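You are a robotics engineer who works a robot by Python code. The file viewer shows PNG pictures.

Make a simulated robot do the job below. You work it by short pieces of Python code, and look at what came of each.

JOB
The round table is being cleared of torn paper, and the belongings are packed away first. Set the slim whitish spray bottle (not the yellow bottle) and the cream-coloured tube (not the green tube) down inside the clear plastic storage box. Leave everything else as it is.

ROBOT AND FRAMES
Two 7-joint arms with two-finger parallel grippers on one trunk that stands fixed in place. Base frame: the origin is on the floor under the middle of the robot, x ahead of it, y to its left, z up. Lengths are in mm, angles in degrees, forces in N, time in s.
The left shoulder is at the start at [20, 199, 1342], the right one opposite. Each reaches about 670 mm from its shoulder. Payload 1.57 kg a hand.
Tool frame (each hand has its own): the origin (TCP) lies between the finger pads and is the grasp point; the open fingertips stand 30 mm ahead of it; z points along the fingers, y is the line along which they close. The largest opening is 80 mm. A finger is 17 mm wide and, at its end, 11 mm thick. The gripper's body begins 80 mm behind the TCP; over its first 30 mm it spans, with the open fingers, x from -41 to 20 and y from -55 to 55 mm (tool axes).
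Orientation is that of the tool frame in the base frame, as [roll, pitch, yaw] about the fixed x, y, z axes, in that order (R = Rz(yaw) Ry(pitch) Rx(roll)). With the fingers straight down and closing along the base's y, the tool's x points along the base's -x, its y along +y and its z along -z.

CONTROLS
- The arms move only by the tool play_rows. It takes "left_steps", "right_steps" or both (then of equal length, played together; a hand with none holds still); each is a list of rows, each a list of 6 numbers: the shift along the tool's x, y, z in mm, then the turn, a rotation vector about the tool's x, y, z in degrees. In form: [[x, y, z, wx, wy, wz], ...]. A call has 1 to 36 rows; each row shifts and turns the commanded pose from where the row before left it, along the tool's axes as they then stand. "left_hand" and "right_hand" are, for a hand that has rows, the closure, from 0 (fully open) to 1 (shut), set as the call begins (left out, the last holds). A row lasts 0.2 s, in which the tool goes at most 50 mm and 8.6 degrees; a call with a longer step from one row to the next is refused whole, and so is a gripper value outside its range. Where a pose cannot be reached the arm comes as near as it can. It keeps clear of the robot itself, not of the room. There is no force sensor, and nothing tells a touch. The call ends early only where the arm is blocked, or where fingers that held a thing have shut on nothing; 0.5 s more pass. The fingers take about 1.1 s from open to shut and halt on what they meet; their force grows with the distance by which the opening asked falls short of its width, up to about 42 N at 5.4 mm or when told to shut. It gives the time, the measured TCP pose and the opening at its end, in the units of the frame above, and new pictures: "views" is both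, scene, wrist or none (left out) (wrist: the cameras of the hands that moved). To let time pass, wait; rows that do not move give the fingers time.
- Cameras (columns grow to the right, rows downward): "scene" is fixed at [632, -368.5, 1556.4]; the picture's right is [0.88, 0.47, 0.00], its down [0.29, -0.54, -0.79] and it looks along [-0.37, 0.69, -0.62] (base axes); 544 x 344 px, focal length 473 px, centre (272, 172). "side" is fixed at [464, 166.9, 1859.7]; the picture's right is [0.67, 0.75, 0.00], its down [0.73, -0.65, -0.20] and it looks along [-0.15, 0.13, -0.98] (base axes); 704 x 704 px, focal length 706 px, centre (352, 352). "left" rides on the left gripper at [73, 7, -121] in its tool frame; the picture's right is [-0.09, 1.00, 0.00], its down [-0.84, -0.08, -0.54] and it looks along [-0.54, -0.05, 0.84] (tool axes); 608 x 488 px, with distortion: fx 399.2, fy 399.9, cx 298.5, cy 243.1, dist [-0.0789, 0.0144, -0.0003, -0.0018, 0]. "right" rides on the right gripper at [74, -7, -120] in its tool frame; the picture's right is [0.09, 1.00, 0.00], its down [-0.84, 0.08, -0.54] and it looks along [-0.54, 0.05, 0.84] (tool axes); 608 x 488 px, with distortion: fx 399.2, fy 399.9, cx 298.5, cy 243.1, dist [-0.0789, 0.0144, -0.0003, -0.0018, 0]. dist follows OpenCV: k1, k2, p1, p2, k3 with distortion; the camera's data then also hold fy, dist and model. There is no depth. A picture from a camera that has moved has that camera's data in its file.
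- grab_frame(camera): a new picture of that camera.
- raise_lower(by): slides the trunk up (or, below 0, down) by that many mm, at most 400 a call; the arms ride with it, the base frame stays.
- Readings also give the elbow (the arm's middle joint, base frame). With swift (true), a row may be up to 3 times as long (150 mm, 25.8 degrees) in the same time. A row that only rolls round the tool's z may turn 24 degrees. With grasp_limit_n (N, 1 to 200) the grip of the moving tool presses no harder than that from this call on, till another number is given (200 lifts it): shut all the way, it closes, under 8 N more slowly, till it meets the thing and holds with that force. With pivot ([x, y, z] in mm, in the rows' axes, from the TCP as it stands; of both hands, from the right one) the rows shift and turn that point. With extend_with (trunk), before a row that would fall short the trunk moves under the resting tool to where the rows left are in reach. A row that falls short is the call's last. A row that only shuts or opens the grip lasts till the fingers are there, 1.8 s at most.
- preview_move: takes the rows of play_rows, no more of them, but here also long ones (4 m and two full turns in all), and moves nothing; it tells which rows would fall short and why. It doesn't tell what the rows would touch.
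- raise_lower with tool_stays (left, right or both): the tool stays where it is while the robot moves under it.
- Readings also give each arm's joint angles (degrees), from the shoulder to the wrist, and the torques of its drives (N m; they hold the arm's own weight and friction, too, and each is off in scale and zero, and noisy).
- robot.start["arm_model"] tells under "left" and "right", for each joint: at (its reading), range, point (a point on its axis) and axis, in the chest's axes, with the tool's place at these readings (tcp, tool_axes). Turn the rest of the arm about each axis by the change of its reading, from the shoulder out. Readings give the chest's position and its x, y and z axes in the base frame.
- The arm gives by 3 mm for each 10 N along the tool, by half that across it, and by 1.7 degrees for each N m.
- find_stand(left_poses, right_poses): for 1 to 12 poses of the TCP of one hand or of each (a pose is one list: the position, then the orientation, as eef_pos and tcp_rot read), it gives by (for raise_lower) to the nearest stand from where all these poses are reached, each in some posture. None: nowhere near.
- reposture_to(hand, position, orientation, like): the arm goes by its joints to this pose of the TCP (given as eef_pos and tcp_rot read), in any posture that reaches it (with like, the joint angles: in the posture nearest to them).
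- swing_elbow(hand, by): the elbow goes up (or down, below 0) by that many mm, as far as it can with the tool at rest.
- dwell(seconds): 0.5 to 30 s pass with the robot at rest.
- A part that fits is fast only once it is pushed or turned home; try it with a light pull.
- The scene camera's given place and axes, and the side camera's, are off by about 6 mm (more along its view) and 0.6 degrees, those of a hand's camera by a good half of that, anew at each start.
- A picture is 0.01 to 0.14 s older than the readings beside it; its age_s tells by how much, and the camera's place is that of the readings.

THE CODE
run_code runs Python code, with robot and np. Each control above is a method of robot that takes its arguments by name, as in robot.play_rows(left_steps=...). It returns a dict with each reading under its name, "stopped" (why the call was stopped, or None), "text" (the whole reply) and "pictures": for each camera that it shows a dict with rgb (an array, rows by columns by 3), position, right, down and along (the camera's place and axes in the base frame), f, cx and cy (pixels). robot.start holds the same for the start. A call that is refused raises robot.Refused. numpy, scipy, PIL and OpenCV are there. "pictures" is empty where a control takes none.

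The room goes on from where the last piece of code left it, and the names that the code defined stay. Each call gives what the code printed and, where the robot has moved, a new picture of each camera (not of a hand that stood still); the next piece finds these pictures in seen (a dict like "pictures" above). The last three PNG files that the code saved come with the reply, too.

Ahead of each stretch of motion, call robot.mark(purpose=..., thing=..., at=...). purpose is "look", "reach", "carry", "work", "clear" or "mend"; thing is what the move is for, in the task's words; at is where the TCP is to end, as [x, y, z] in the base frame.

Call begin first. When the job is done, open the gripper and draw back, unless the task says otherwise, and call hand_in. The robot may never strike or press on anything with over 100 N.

Request:
begin()

```text
The code runs in /workdir/runs/start0.
clock: 0.0
left_eef_pos: [285.3, 352.3, 1177.6]
left_tcp_rot: [179.9, 0.2, 180.0]
left_width: 80.1
left_joint angles: [60.9, 78.7, -45.8, 109.1, 89.7, -106.4, 28.3]
left_joint torques: [5.0, 2.71, 4.14, 0.06, 0.02, -0.04, 0.01]
left_elbow: [86.0, 431.7, 1326.9]
right_eef_pos: [295.4, 17.1, 1198.8]
right_tcp_rot: [179.9, 0.0, 179.9]
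right_width: 79.9
right_joint angles: [89.3, 5.1, -73.7, 93.0, 90.1, -106.2, 87.8]
right_joint torques: [8.38, -0.34, 5.98, 0.47, 0.05, 0.02, -0.05]
right_elbow: [257.2, -195.2, 1344.8]
trunk travel left (down, up): [-717.0, 523.0]
chest position: [-0.2, 1.3, 1342.2]
chest axes: [[1.0, -0.0004, 0.0], [0.0004, 1.0, 0.0], [0.0, 0.0, 1.0]]
at 0 s; pictures: scene, right, left, side
```

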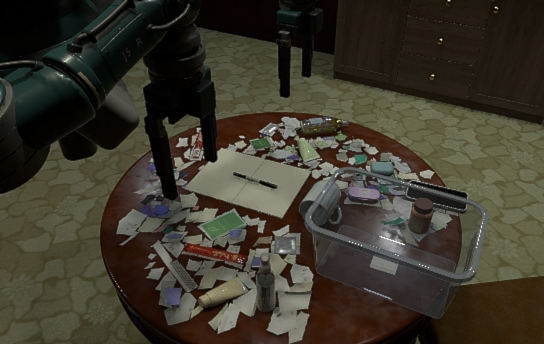

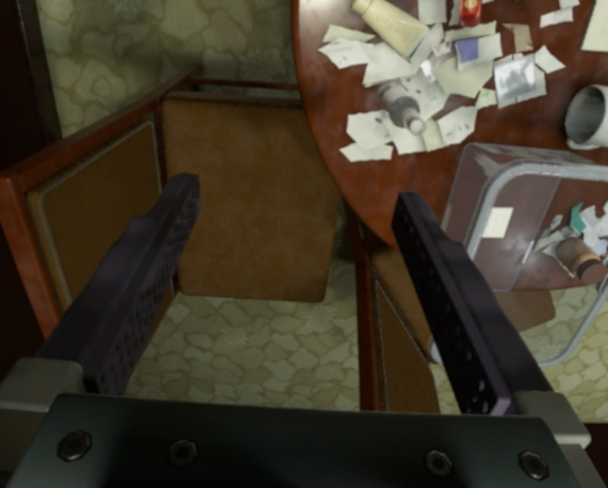

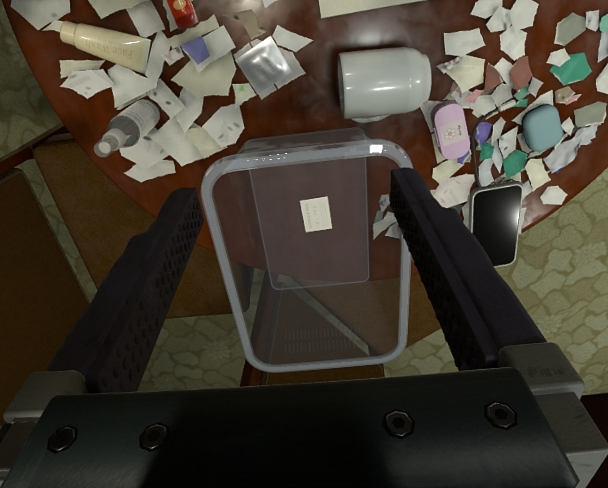

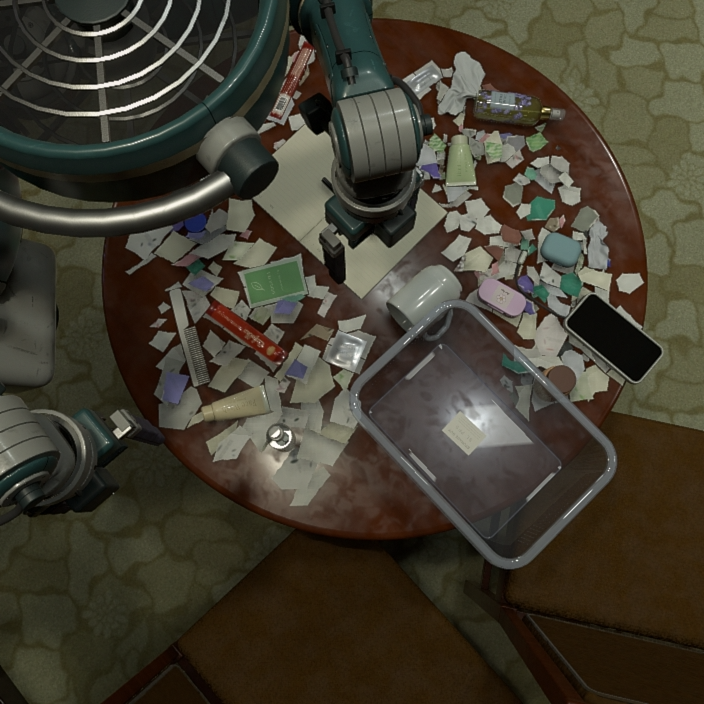

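```python
import cv2, json
from PIL import Image
S=robot.start
print(S.keys())
for k,v in S.items():
    if k not in('pictures','text'): print(k,v)
for k,p in S['pictures'].items():
    print(k,{a:b for a,b in p.items() if a!='rgb'})
def crop(p,box,sc,name,gain=1.0):
    im=p['rgb'] if isinstance(p,dict) else p
    x0,y0,x1,y1=box
    c=cv2.resize(im[y0:y1,x0:x1],None,fx=sc,fy=sc,interpolation=cv2.INTER_CUBIC)
    c=(255*np.clip(c/255.*gain,0,1)**0.85).astype(np.uint8)
    Image.fromarray(c).save(name)
P0=S['pictures']
crop(P0['side'],(170,340,370,520),5,'a.png',1.3)
crop(P0['scene'],(170,220,330,344),6,'b.png',1.5)
crop(P0['left'],(30,0,230,200),5,'c.png',1.2)
```

```text
dict_keys(['stopped', 'text', 'clock', 'left_eef_pos', 'left_tcp_rot', 'left_width', 'left_joint angles', 'left_joint torques', 'left_elbow', 'right_eef_pos', 'right_tcp_rot', 'right_width', 'right_joint angles', 'right_joint torques', 'right_elbow', 'trunk travel left (down, up)', 'chest position', 'chest axes', 'pictures', 'arm_model'])
stopped None
clock 0.0
left_eef_pos [285.3, 352.3, 1177.6]
left_tcp_rot [179.9, 0.2, 180.0]
left_width 80.1
left_joint angles [60.9, 78.7, -45.8, 109.1, 89.7, -106.4, 28.3]
left_joint torques [5.0, 2.71, 4.14, 0.06, 0.02, -0.04, 0.01]
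left_elbow [86.0, 431.7, 1326.9]
right_eef_pos [295.4, 17.1, 1198.8]
right_tcp_rot [179.9, 0.0, 179.9]
right_width 79.9
right_joint angles [89.3, 5.1, -73.7, 93.0, 90.1, -106.2, 87.8]
right_joint torques [8.38, -0.34, 5.98, 0.47, 0.05, 0.02, -0.05]
right_elbow [257.2, -195.2, 1344.8]
trunk travel left (down, up) [-717.0, 523.0]
chest position [-0.2, 1.3, 1342.2]
chest axes [[1.0, -0.0004, 0.0], [0.0004, 1.0, 0.0], [0.0, 0.0, 1.0]]
arm_model {'left': {'at': [60.88, 78.65, -45.79, 109.11, 89.73, -106.43, 28.3], 'range': [[-66.0, 170.0], [-23.0, 147.0], [-147.0, 147.0], [2.0, 144.0], [-164.0, 164.0], [-115.0, 115.0], [-172.0, 172.0]], 'point': [[20.0, 137.8, 0.0], [20.0, 198.9, 0.0], [32.3, 269.3, -6.9], [86.1, 429.8, -15.9], [158.2, 420.7, 4.1], [285.0, 352.5, 46.7], [285.1, 352.6, -8.3]], 'axis': [[0.0, -1.0, 0.0], [0.4866, 0.0, 0.8736], [-0.1719, -0.9805, 0.0957], [0.2485, -0.1372, -0.9589], [-0.8444, 0.4543, -0.2838], [-0.4734, -0.8809, -0.0015], [-0.0016, -0.0009, 1.0]], 'slides': [False, False, False, False, False, False, False], 'tcp': [285.3, 352.7, -163.3], 'tool_axes': [[-1.0, -0.0008, -0.0016], [-0.0008, 1.0, 0.0009], [0.0016, 0.0009, -1.0]]}, 'right': {'at': [89.27, 5.08, -73.74, 92.99, 90.11, -106.21, 87.84], 'range': [[-66.0, 170.0], [-23.0, 147.0], [-147.0, 147.0], [2.0, 144.0], [-164.0, 164.0], [-115.0, 115.0], [-172.0, 172.0]], 'point': [[20.0, -137.8, 0.0], [20.0, -198.9, 0.0], [91.5, -205.3, -0.9], [260.6, -195.1, 4.3], [289.3, -128.3, 24.0], [294.8, 15.8, 66.0], [294.8, 15.8, 11.0]], 'axis': [[0.0, -1.0, 0.0], [-0.0128, 0.0, -0.9999], [0.996, -0.0886, -0.0127], [-0.0125, -0.2789, 0.9602], [0.0366, 0.9595, 0.2792], [0.9993, -0.0381, 0.0], [0.0, 0.0, -1.0]], 'slides': [False, False, False, False, False, False, False], 'tcp': [294.8, 15.8, -144.0], 'tool_axes':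 [[-1.0, 0.0004, 0.0], [0.0004, 1.0, 0.0], [0.0, 0.0, -1.0]]}}
scene {'position': array([ 632. , -368.5, 1556.4]), 'right': array([0.8823, 0.4707, 0.    ]), 'down': array([ 0.2902, -0.544 , -0.7873]), 'along': array([-0.3706,  0.6947, -0.6165]), 'f': 472.6, 'cx': 272.0, 'cy': 172.0, 'age_s': 0.018}
right {'position': array([ 221.1,    8.2, 1317. ]), 'right': array([-0.0929,  0.9957, -0.001 ]), 'down': array([0.8364, 0.0786, 0.5424]), 'along': array([ 0.5401,  0.0495, -0.8401]), 'f': 399.2, 'cx': 298.5, 'cy': 243.1, 'fy': 399.9, 'dist': array([-0.0789,  0.0144, -0.0003, -0.0018,  0.    ]), 'model': 'radial', 'age_s': 0.049}
left {'position': array([ 211.9,  359.8, 1299.2]), 'right': array([9.240e-02, 9.957e-01, 3.000e-04]), 'down': array([ 0.8367, -0.0778,  0.5421]), 'along': array([ 0.5398, -0.0498, -0.8403]), 'f': 399.2, 'cx': 298.5, 'cy': 243.1, 'fy': 399.9, 'dist': array([-0.0789,  0.0144, -0.0003, -0.0018,  0.    ]), 'model': 'radial', 'age_s': 0.052}
side {'position': array([ 464. ,  166.9, 1859.7]), 'right': array([0.6656, 0.7463, 0.    ]), 'down': array([ 0.7314, -0.6522, -0.1992]), 'along': array([-0.1487,  0.1326, -0.98  ]), 'f': 706.1, 'cx': 352.0, 'cy': 352.0, 'age_s': 0.024}
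at 0 s; pictures: a.png, b.png, c.png
```

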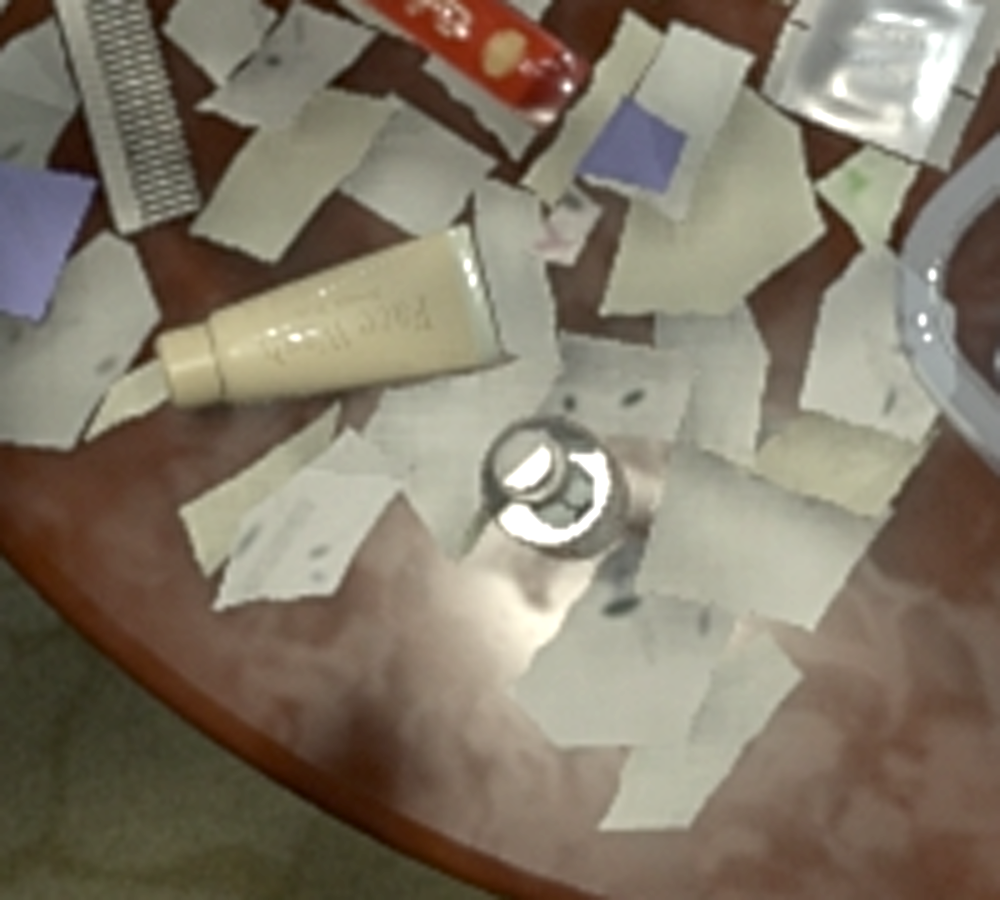

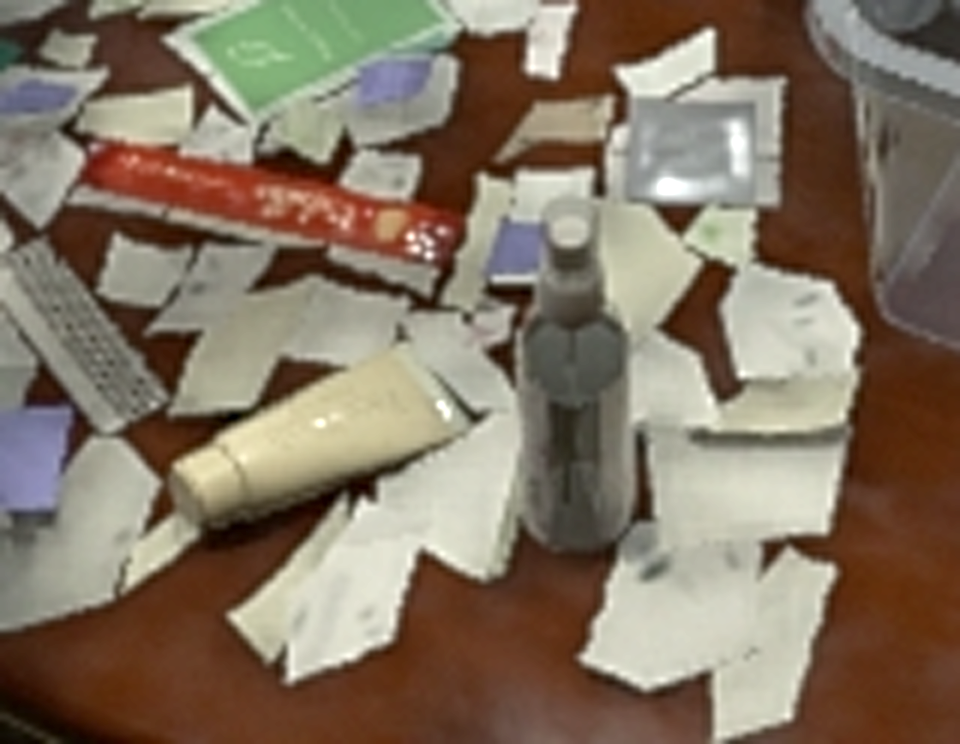

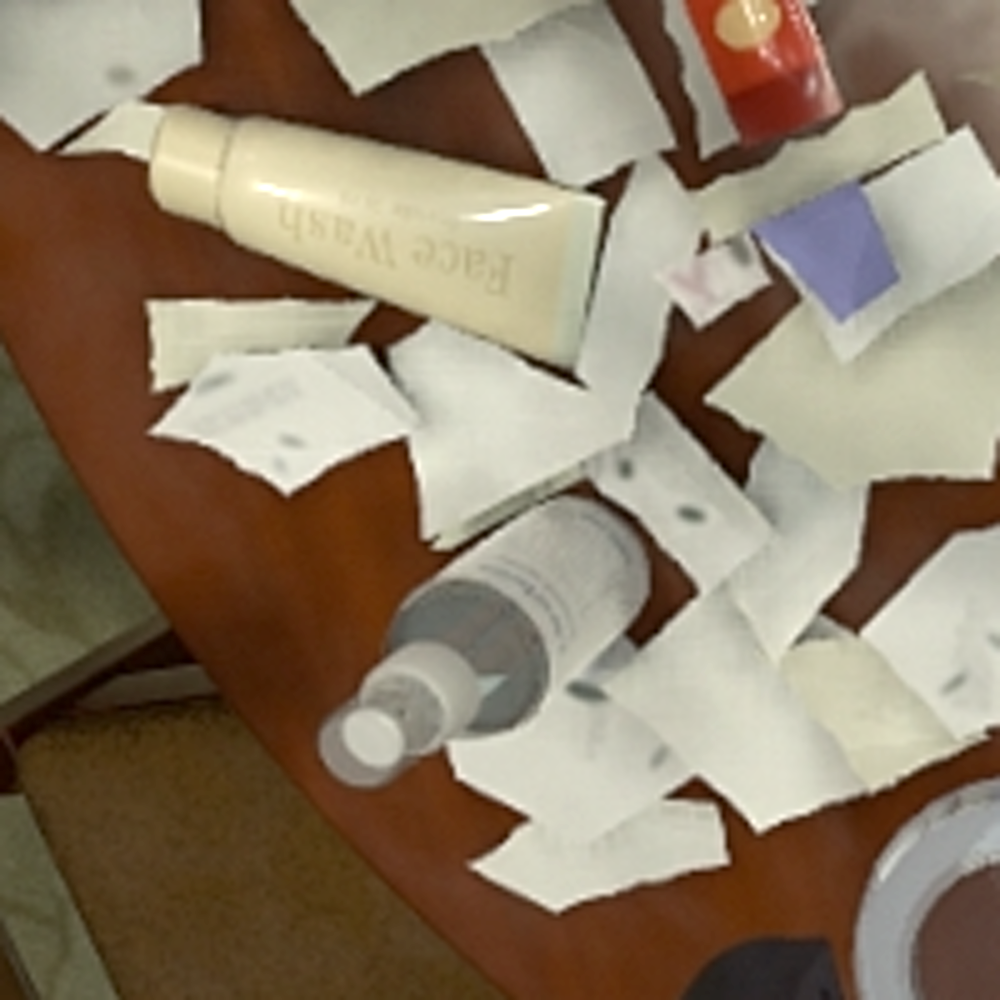

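```python
crop(P0['right'],(310,0,560,200),4,'a.png',1.1)
crop(P0['side'],(330,270,640,590),3,'b.png',1.4)
crop(P0['scene'],(290,150,510,330),5,'c.png',1.6)
```

```text
at 0 s; pictures: a.png, b.png, c.png
```

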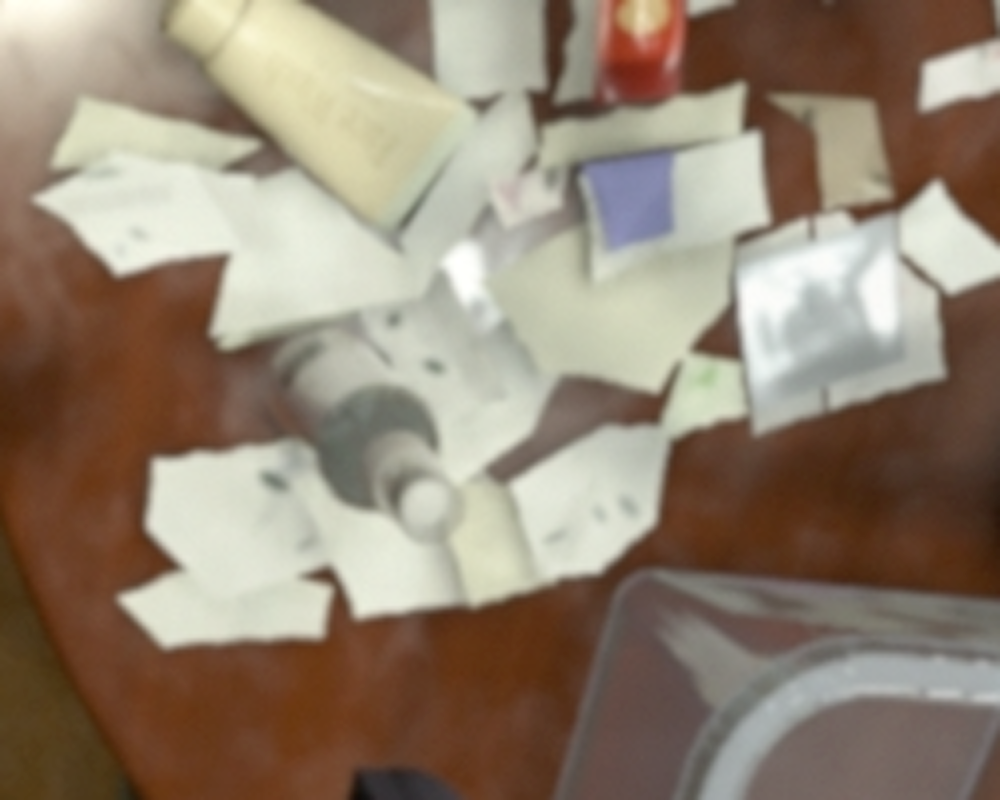

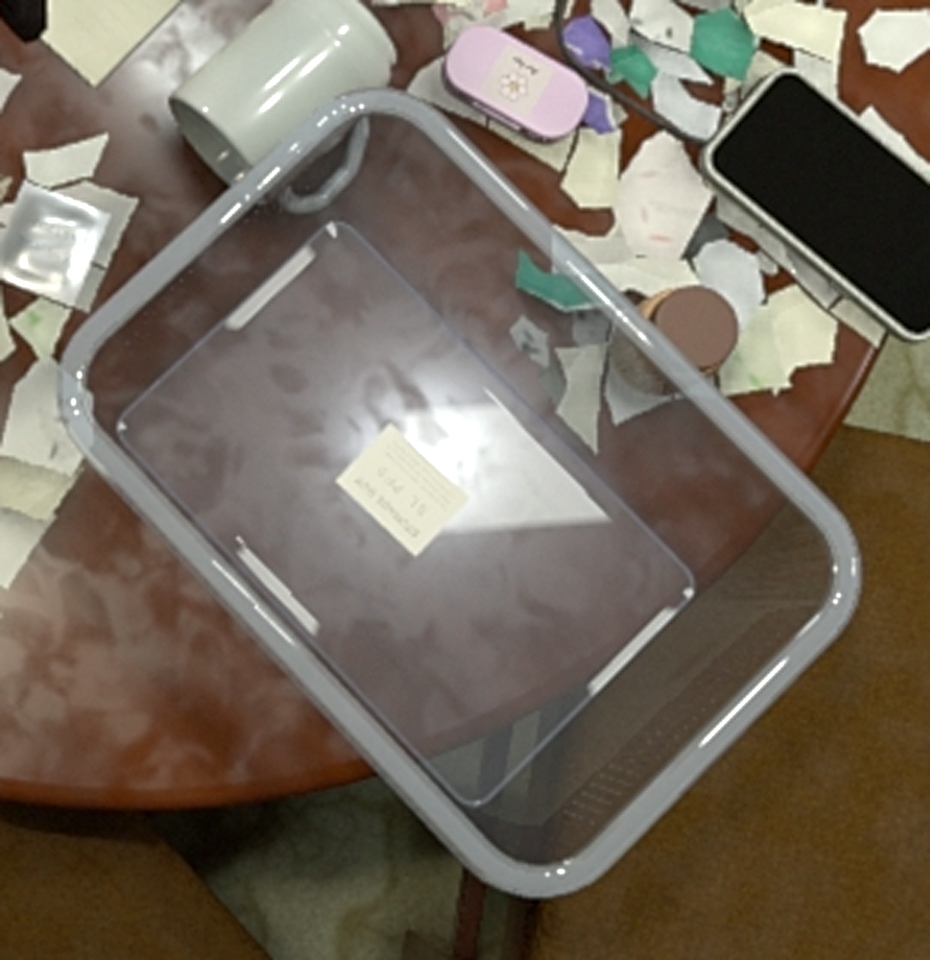

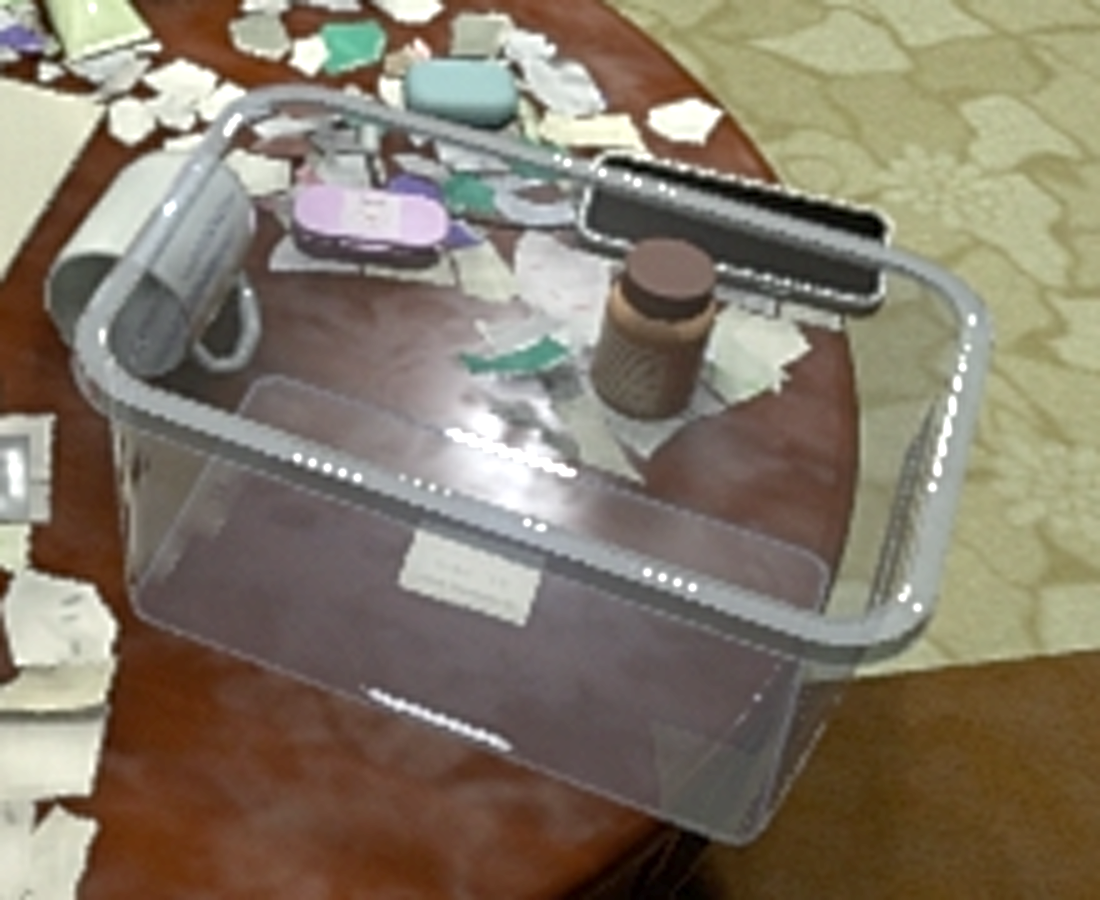

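```python
crop(P0['left'],(180,110,440,390),4,'a.png',1.5)
crop(P0['right'],(420,120,608,380),4,'b.png',1.3)
crop(P0['left'],(160,0,460,160),4,'c.png',1.2)
```

```text
at 0 s; pictures: a.png, b.png, c.png
```

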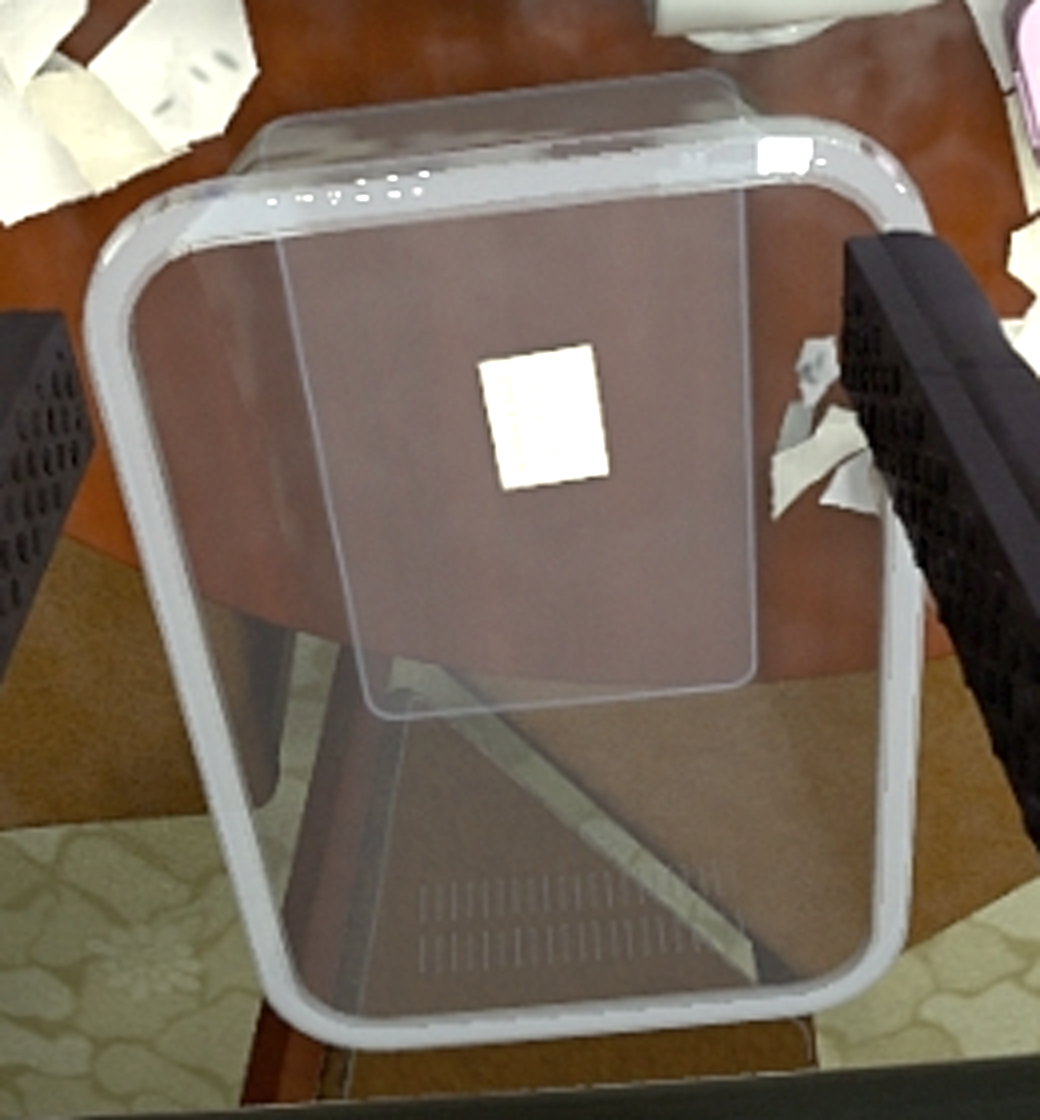

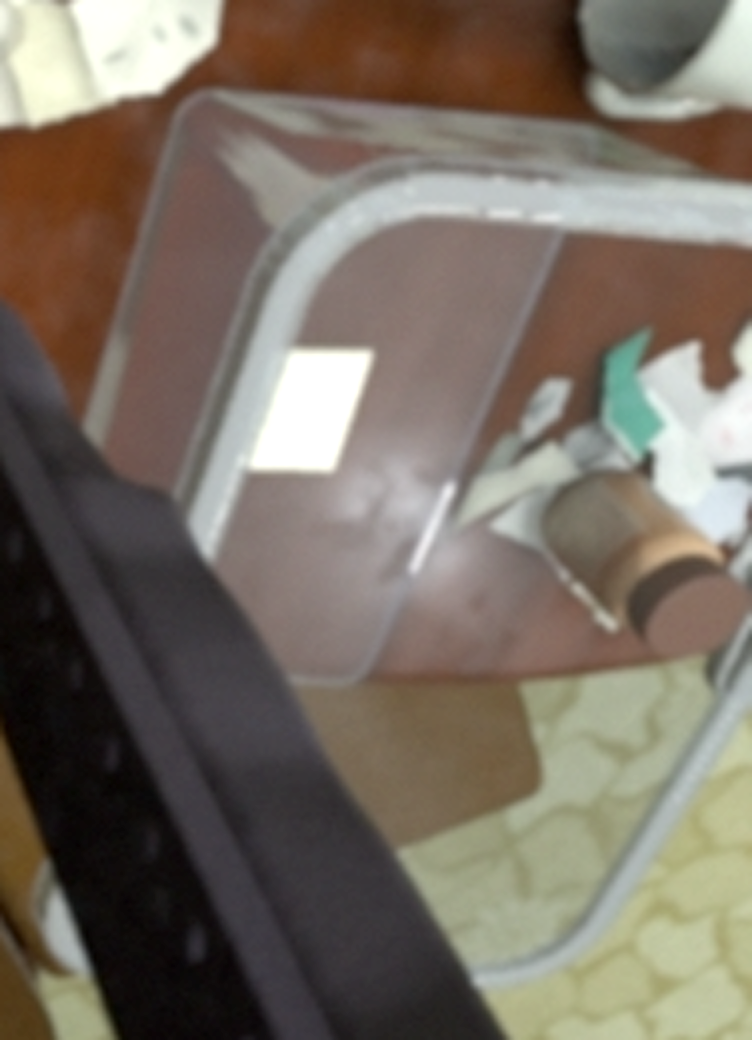

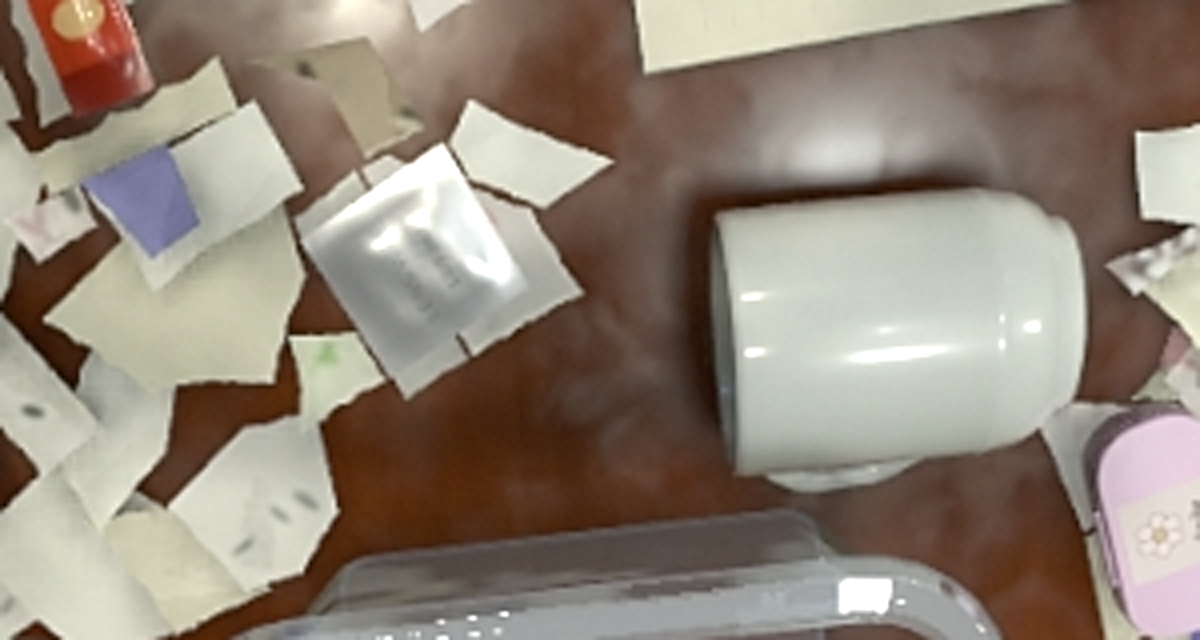

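```python
from scipy.spatial.transform import Rotation as Rot, Slerp
from scipy.optimize import least_squares
np.set_printoptions(precision=1,suppress=True,linewidth=150)
def cam(p):
    R=np.array([p['right'],p['down'],p['along']],float).T
    u,_,vt=np.linalg.svd(R); R=u@vt
    return dict(R=R,t=np.array(p['position'],float),K=np.array([[p['f'],0,p['cx']],[0,p.get('fy',p['f']),p['cy']],[0,0,1.]]),d=np.array(p.get('dist',np.zeros(5)),float),rgb=p['rgb'])
def proj(c,X):
    X=np.atleast_2d(np.array(X,float)); Y=(X-c['t'])@c['R']
    return cv2.projectPoints(Y,np.zeros(3),np.zeros(3),c['K'],c['d'])[0][:,0]
def ray(c,uv):
    n=cv2.undistortPoints(np.array(uv,float).reshape(1,1,2),c['K'],c['d'])[0,0]
    d=c['R']@np.array([n[0],n[1],1]); return d/np.linalg.norm(d)
def onz(c,uv,z):
    d=ray(c,uv); return c['t']+d*(z-c['t'][2])/d[2]
def tri(obs):
    A=np.zeros((3,3));b=np.zeros(3)
    for c,uv in obs:
        d=ray(c,uv);M=np.eye(3)-np.outer(d,d);A+=M;b+=M@c['t']
    X=np.linalg.solve(A,b)
    return X,[np.round(proj(c,X)[0]-uv,1) for c,uv in obs]
C0={k:cam(p) for k,p in P0.items()}
def U(o,s): return lambda x,y:np.array([o[0]+x/s,o[1]+y/s])
sd=U((170,340),5); sc=U((170,220),6); lf=U((30,0),5); rt=U((310,0),4)
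sd2=U((330,270),3); sc2=U((290,150),5); lf2=U((180,110),4); rt2=U((420,120),4); lf3=U((160,0),4)
pts={
'spot1':dict(side=sd(632,397),left=lf(690,514),right=rt(433,367)),
'spot2':dict(side=sd(569,402),left=lf(626,467),right=rt(392,319)),
'spot3':dict(side=sd(620,605),left=lf(584,690),right=rt(274,481),scene=sc(653,569)),
'green':dict(side=sd(855,183),left=lf3(326,353),right=rt(706,377),scene=sc(712,233)),
'tipA':dict(side=sd(599,828),left=lf(469,866),right=rt(116,599),scene=sc(717,741)),
'tipB':dict(side=sd(214,609),left=lf(149,433),right=rt(33,200),scene=sc(286,684)),
'tipC':dict(side=sd(802,676),left=lf(730,865),right=rt(326,638),scene=sc(837,568)),
'purple':dict(side=sd(667,194),left=lf(840,323),right=rt(609,252),scene=sc(545,277)),
'lab1':dict(side=sd2(390,422),left=lf2(592,344),right=rt2(374,350),scene=sc2(417,529)),
'lab2':dict(side=sd2(472,495),left=lf2(609,475),right=rt2(334,473),scene=sc2(543,568)),
'lab3':dict(side=sd2(416,557),left=lf2(503,490),scene=sc2(527,626)),
'lab4':dict(side=sd2(335,482),left=lf2(479,361),scene=sc2(398,583)),
'note':dict(side=sd2(97,87),left=lf3(645,73)),
'crimp1':dict(side=sd(467,225),left=lf(604,197),right=rt(477,113),scene=sc(405,346)),
'crimp2':dict(side=sd(502,360),left=lf(573,371),right=rt(390,231),scene=sc(472,424)),
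'btop':dict(side=sd(526,460),left=lf(361,745),right=rt(429,509),scene=sc(570,220)),
}
del pts['purple']['scene']
for k,o in pts.items():
    print(k,*tri([(C0[c],uv) for c,uv in o.items()]))
def bundle(C,pts,pri):
    names=list(C);keys=list(pts)
    X0=np.array([tri([(C[c],uv) for c,uv in pts[k].items()])[0] for k in keys])
    def mk(x):
        D={}
        for i,n in enumerate(names):
            c=dict(C[n]);c['t']=c['t']+x[6*i:6*i+3];c['R']=Rot.from_rotvec(np.radians(x[6*i+3:6*i+6])).as_matrix()@c['R'];D[n]=c
        return D,x[6*len(names):].reshape(-1,3)
    def f(x):
        D,X=mk(x);r=[]
        for i,n in enumerate(names): r+=list(x[6*i:6*i+3]/pri[n][0])+list(x[6*i+3:6*i+6]/pri[n][1])
        for k,Xk in zip(keys,X):
            for c,uv in pts[k].items(): r+=list((proj(D[c],Xk)[0]-uv)/0.5)
        return np.array(r)
    s=least_squares(f,np.r_[np.zeros(6*len(names)),X0.ravel()])
    D,X=mk(s.x);print(s.cost,np.round(s.x[:6*len(names)].reshape(-1,6),2).tolist())
    return D,dict(zip(keys,X))
pri=dict(scene=(5,.4),side=(5,.4),left=(2.5,.3),right=(2.5,.3))
C1,X1=bundle(C0,pts,pri)
for k,o in pts.items():
    print(k,*tri([(C1[c],uv) for c,uv in o.items()]))
```

```text
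spot1 [320.3 178.7 766.7] [array([-0.5,  0.4]), array([ 0.3, -0.1]), array([0.3, 0.2])]
spot2 [307.7 163.  761.1] [array([-0.5,  0.4]), array([ 0.4, -0.2]), array([0.4, 0.2])]
spot3 [369.4 134.6 752.7] [array([1.8, 2.2]), array([2.9, 0.8]), array([-0.7,  1.4]), array([-4.3, -1. ])]
green [318.1 278.6 748.4] [array([2.4, 1.7]), array([3.3, 1.6]), array([-2.3,  1.6]), array([-4.4, -1.1])]
tipA [416.9  85.6 755.4] [array([2. , 2.6]), array([2.6, 0.8]), array([0.1, 1.2]), array([-4.7, -0.8])]
tipB [286.6  39.5 756.6] [array([1.2, 2.3]), array([3.7, 0.8]), array([-0.1,  2.2]), array([-4.5, -1.3])]
tipC [424.  163.2 755. ] [array([2.5, 2.2]), array([2.4, 0.4]), array([-1.7,  0.9]), array([-4. , -1.3])]
purple [278.5 228.3 765. ] [array([-0.8,  0.2]), array([ 0.8, -0. ]), array([0.1, 0.5])]
lab1 [485.5 382.7 746.7] [array([3. , 2.5]), array([ 1.7, -0.2]), array([-3.1, -0.2]), array([-2.8, -1.9])]
lab2 [542.9 386.6 748.5] [array([2.8, 3.6]), array([ 1.8, -0.4]), array([-2.8, -0.7]), array([-2.7, -2.3])]
lab3 [546.1 342.7 751. ] [array([2.9, 3.3]), array([1.3, 0.5]), array([-3.7, -0.4])]
lab4 [489.  338.5 751. ] [array([2.8, 2.6]), array([1.5, 1.2]), array([-3.8, -0.2])]
note [242. 386. 757.] [array([-0.6,  0.1]), array([0.7, 0.4])]
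crimp1 [246.3 176.4 752.9] [array([1.6, 1.8]), array([4.2, 1.6]), array([-1.8,  2.5]), array([-4.5, -1.4])]
crimp2 [285.6 156.9 753.1] [array([1.3, 1.4]), array([3.8, 1. ]), array([-1.3,  3.3]), array([-4.6, -1. ])]
btop [334.9 144.6 897. ] [array([1.3, 2.3]), array([4.7, 1.2]), array([-1.4,  1.7]), array([-4.2, -1.4])]
25.370003762396426 [[-4.78, -3.27, 3.12, 0.36, 0.4, 0.5], [1.03, 1.34, -1.71, -0.09, -0.01, 0.06], [0.51, -0.07, 0.62, -0.2, 0.01, -0.12], [-1.36, -1.77, 1.27, -0.03, -0.0, 0.07]]
spot1 [319.8 177.  771.1] [array([0.1, 0.2]), array([-0.1, -0. ]), array([ 0.2, -0.2])]
spot2 [307.2 161.4 765.6] [array([0.1, 0.2]), array([-0.1, -0. ]), array([ 0.2, -0.2])]
spot3 [364.6 132.9 765.2] [array([ 0.1, -0.1]), array([-0.2,  0.1]), array([0.2, 0. ]), array([-0.1,  0.1])]
green [313.8 274.3 762.8] [array([ 0.2, -0.2]), array([-0.1,  0.4]), array([0.3, 0.1]), array([-0.3,  0.2])]
tipA [411.6  84.7 767.2] [array([0.4, 0. ]), array([-0.1,  0.3]), array([0.5, 0.1]), array([-0.6,  0.3])]
tipB [283.3  38.8 767.9] [array([-0. ,  0.2]), array([ 0.1, -0.1]), array([-0.3, -0.2]), array([ 0.2, -0.2])]
tipC [418.3 161.2 767.6] [array([ 0.6, -0.3]), array([-0.4, -0.2]), array([-0.6,  0. ]), array([ 0. , -0.1])]
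purple [278.2 226.3 769.1] [array([-0.2,  0.2]), array([ 0.2, -0. ]), array([0.2, 0. ])]
lab1 [477.8 376.7 761.8] [array([-0.1,  0.2]), array([-0.2, -0.6]), array([-0.3, -0.2]), array([ 0.6, -0.4])]
lab2 [534.2 380.8 763. ] [array([-0.4,  1.1]), array([ 0.2, -0.7]), array([-0.2, -0.5]), array([ 0.6, -0.8])]
lab3 [537.1 338.8 766.5] [array([ 0.2, -0.1]), array([0.1, 0.4]), array([-0.4,  0.2])]
lab4 [480.8 334.5 766.9] [array([ 0.2, -0.7]), array([0. , 0.8]), array([-0.4,  0.4])]
note [241.8 383.1 763.3] [array([-0.1,  0. ]), array([0.2, 0.1])]
crimp1 [243.4 173.7 765.8] [array([-0., -0.]), array([0.1, 0.1]), array([-0.2, -0.2]), array([ 0.1, -0.1])]
crimp2 [282.1 154.6 765.9] [array([-0.4, -0.6]), array([ 0.1, -0.2]), array([-0.1,  1.1]), array([-0.1,  0.2])]
btop [330.6 142.7 906.6] [array([-0.5, -0.1]), array([0. , 0.1]), array([ 0.1, -0.2]), array([0.4, 0. ])]
at 0 s; pictures: none, as the robot has not moved
```

```python
def ortho(c,z,x0,x1,y0,y1,s=2,gain=1.3,step=50):
    # image: up = +x, left = +y
    xs=np.arange(x1,x0,-1/s);ys=np.arange(y1,y0,-1/s)
    XX,YY=np.meshgrid(xs,ys,indexing='ij')
    uv=proj(c,np.c_[XX.ravel(),YY.ravel(),np.full(XX.size,z)]).reshape(len(xs),len(ys),2).astype(np.float32)-0.5
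    im=cv2.remap(c['rgb'],uv[...,0],uv[...,1],cv2.INTER_CUBIC)
    im=np.clip(im*gain,0,255).astype(np.uint8)
    for x in range(int(np.ceil(x0/step))*step,x1,step):
        for y in range(int(np.ceil(y0/step))*step,y1,step):
            cv2.drawMarker(im,(int((y1-y)*s),int((x1-x)*s)),(0,255,255),cv2.MARKER_CROSS,7)
        cv2.putText(im,str(x),(0,int((x1-x)*s)),0,.45,(255,255,0))
    for y in range(int(np.ceil(y0/step))*step,y1,step): cv2.putText(im,str(y),(int((y1-y)*s)-10,12),0,.45,(255,255,0))
    return im
for i,z in enumerate((764,905,920)):
    Image.fromarray(np.hstack([ortho(C1[k],z,330,700,220,500,1.8) for k in('side','left','scene')])).save('abc'[i]+'.png')
```

```text
at 0 s; pictures: a.png, b.png, c.png
```

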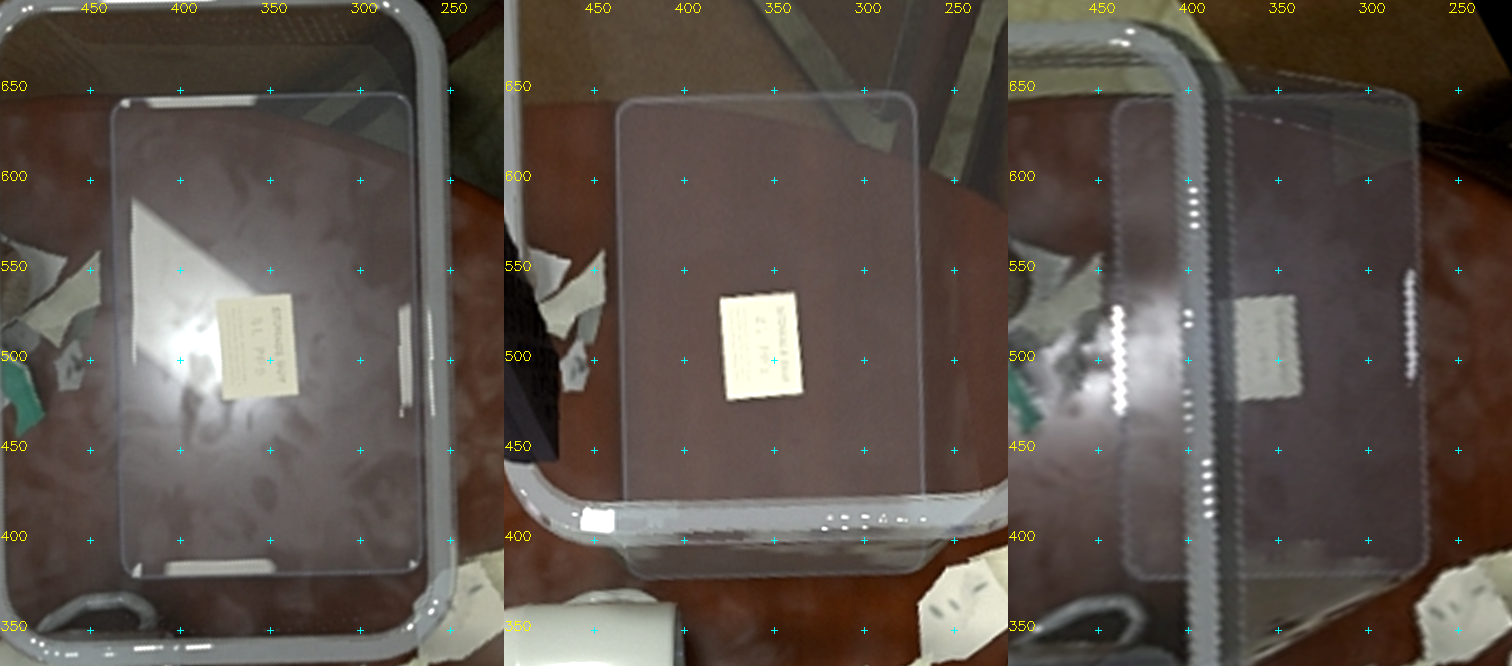

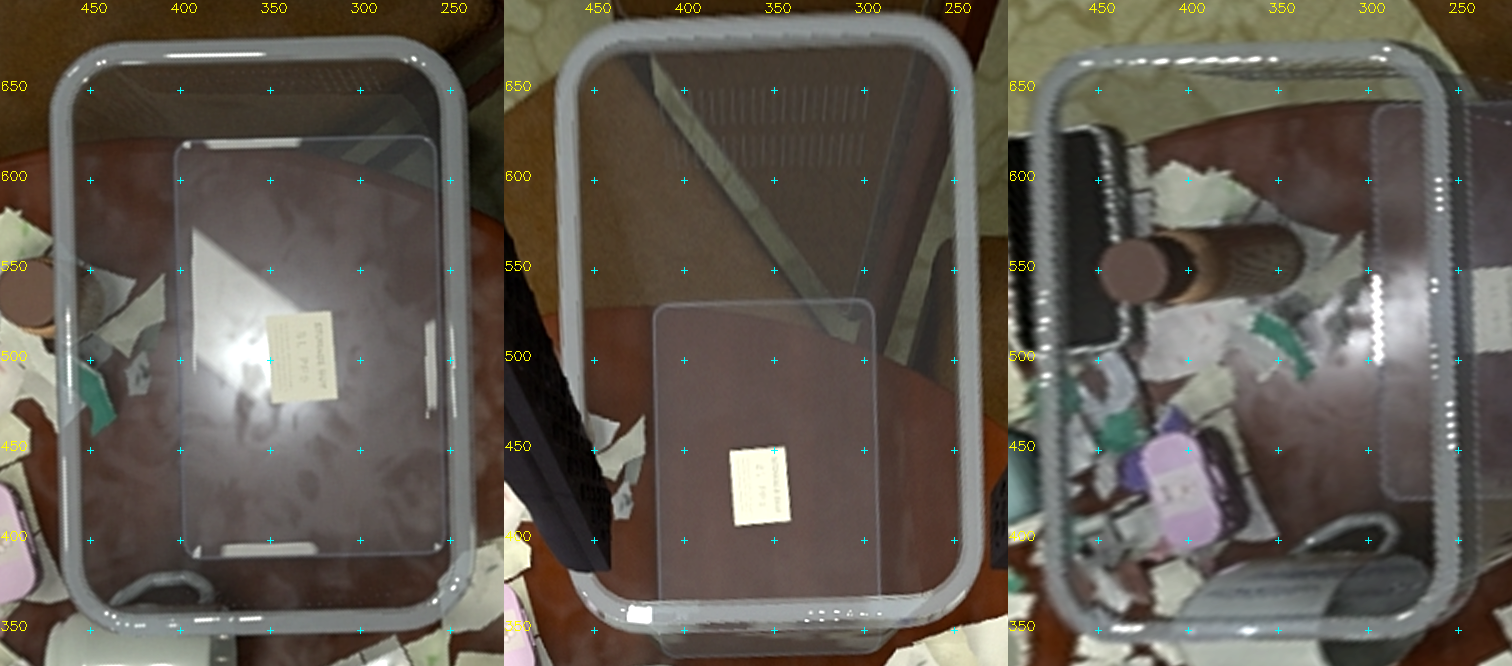

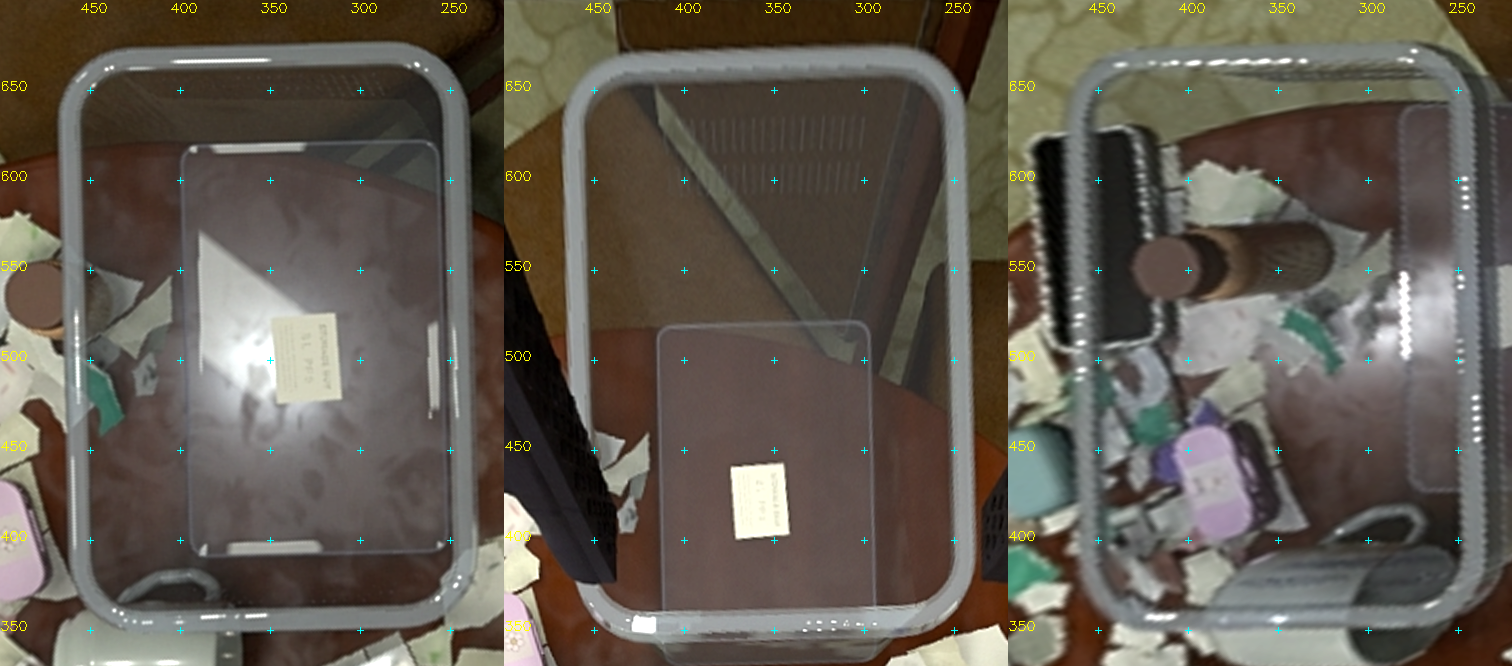

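```python
Image.fromarray(np.hstack([ortho(C1[k],774,170,380,20,220,3,step=20,gain=1.15) for k in('side','left','right')])).save('a.png')
# bottle: vertical plane views
def vert(c,ctr,s=5,gain=1.3):
    d=np.array([ctr[0]-c['t'][0],ctr[1]-c['t'][1],0]);d/=np.linalg.norm(d);r=np.array([d[1],-d[0],0])
    zs=np.arange(930,730,-1/s);us=np.arange(-40,40,1/s)
    ZZ,UU=np.meshgrid(zs,us,indexing='ij')
    X=np.array([ctr[0],ctr[1],0])+UU.reshape(-1,1)*r+ZZ.reshape(-1,1)*np.array([0,0,1])
    uv=proj(c,X).reshape(len(zs),len(us),2).astype(np.float32)-0.5
    im=np.clip(cv2.remap(c['rgb'],uv[...,0],uv[...,1],cv2.INTER_CUBIC)*gain,0,255).astype(np.uint8)
    for z in range(740,930,20):
        cv2.putText(im,str(z),(0,int((930-z)*s)+4),0,.45,(255,255,0))
        for u in(-20,0,20): cv2.drawMarker(im,(int((u+40)*s),int((930-z)*s)),(0,255,255),cv2.MARKER_CROSS,5)
    return im
Image.fromarray(np.hstack([vert(C1[k],(330.6,142.7),gain=g) for k,g in(('scene',1.8),('left',1.2),('right',1.1))])).save('b.png')
```

```text
at 0 s; pictures: a.png, b.png
```

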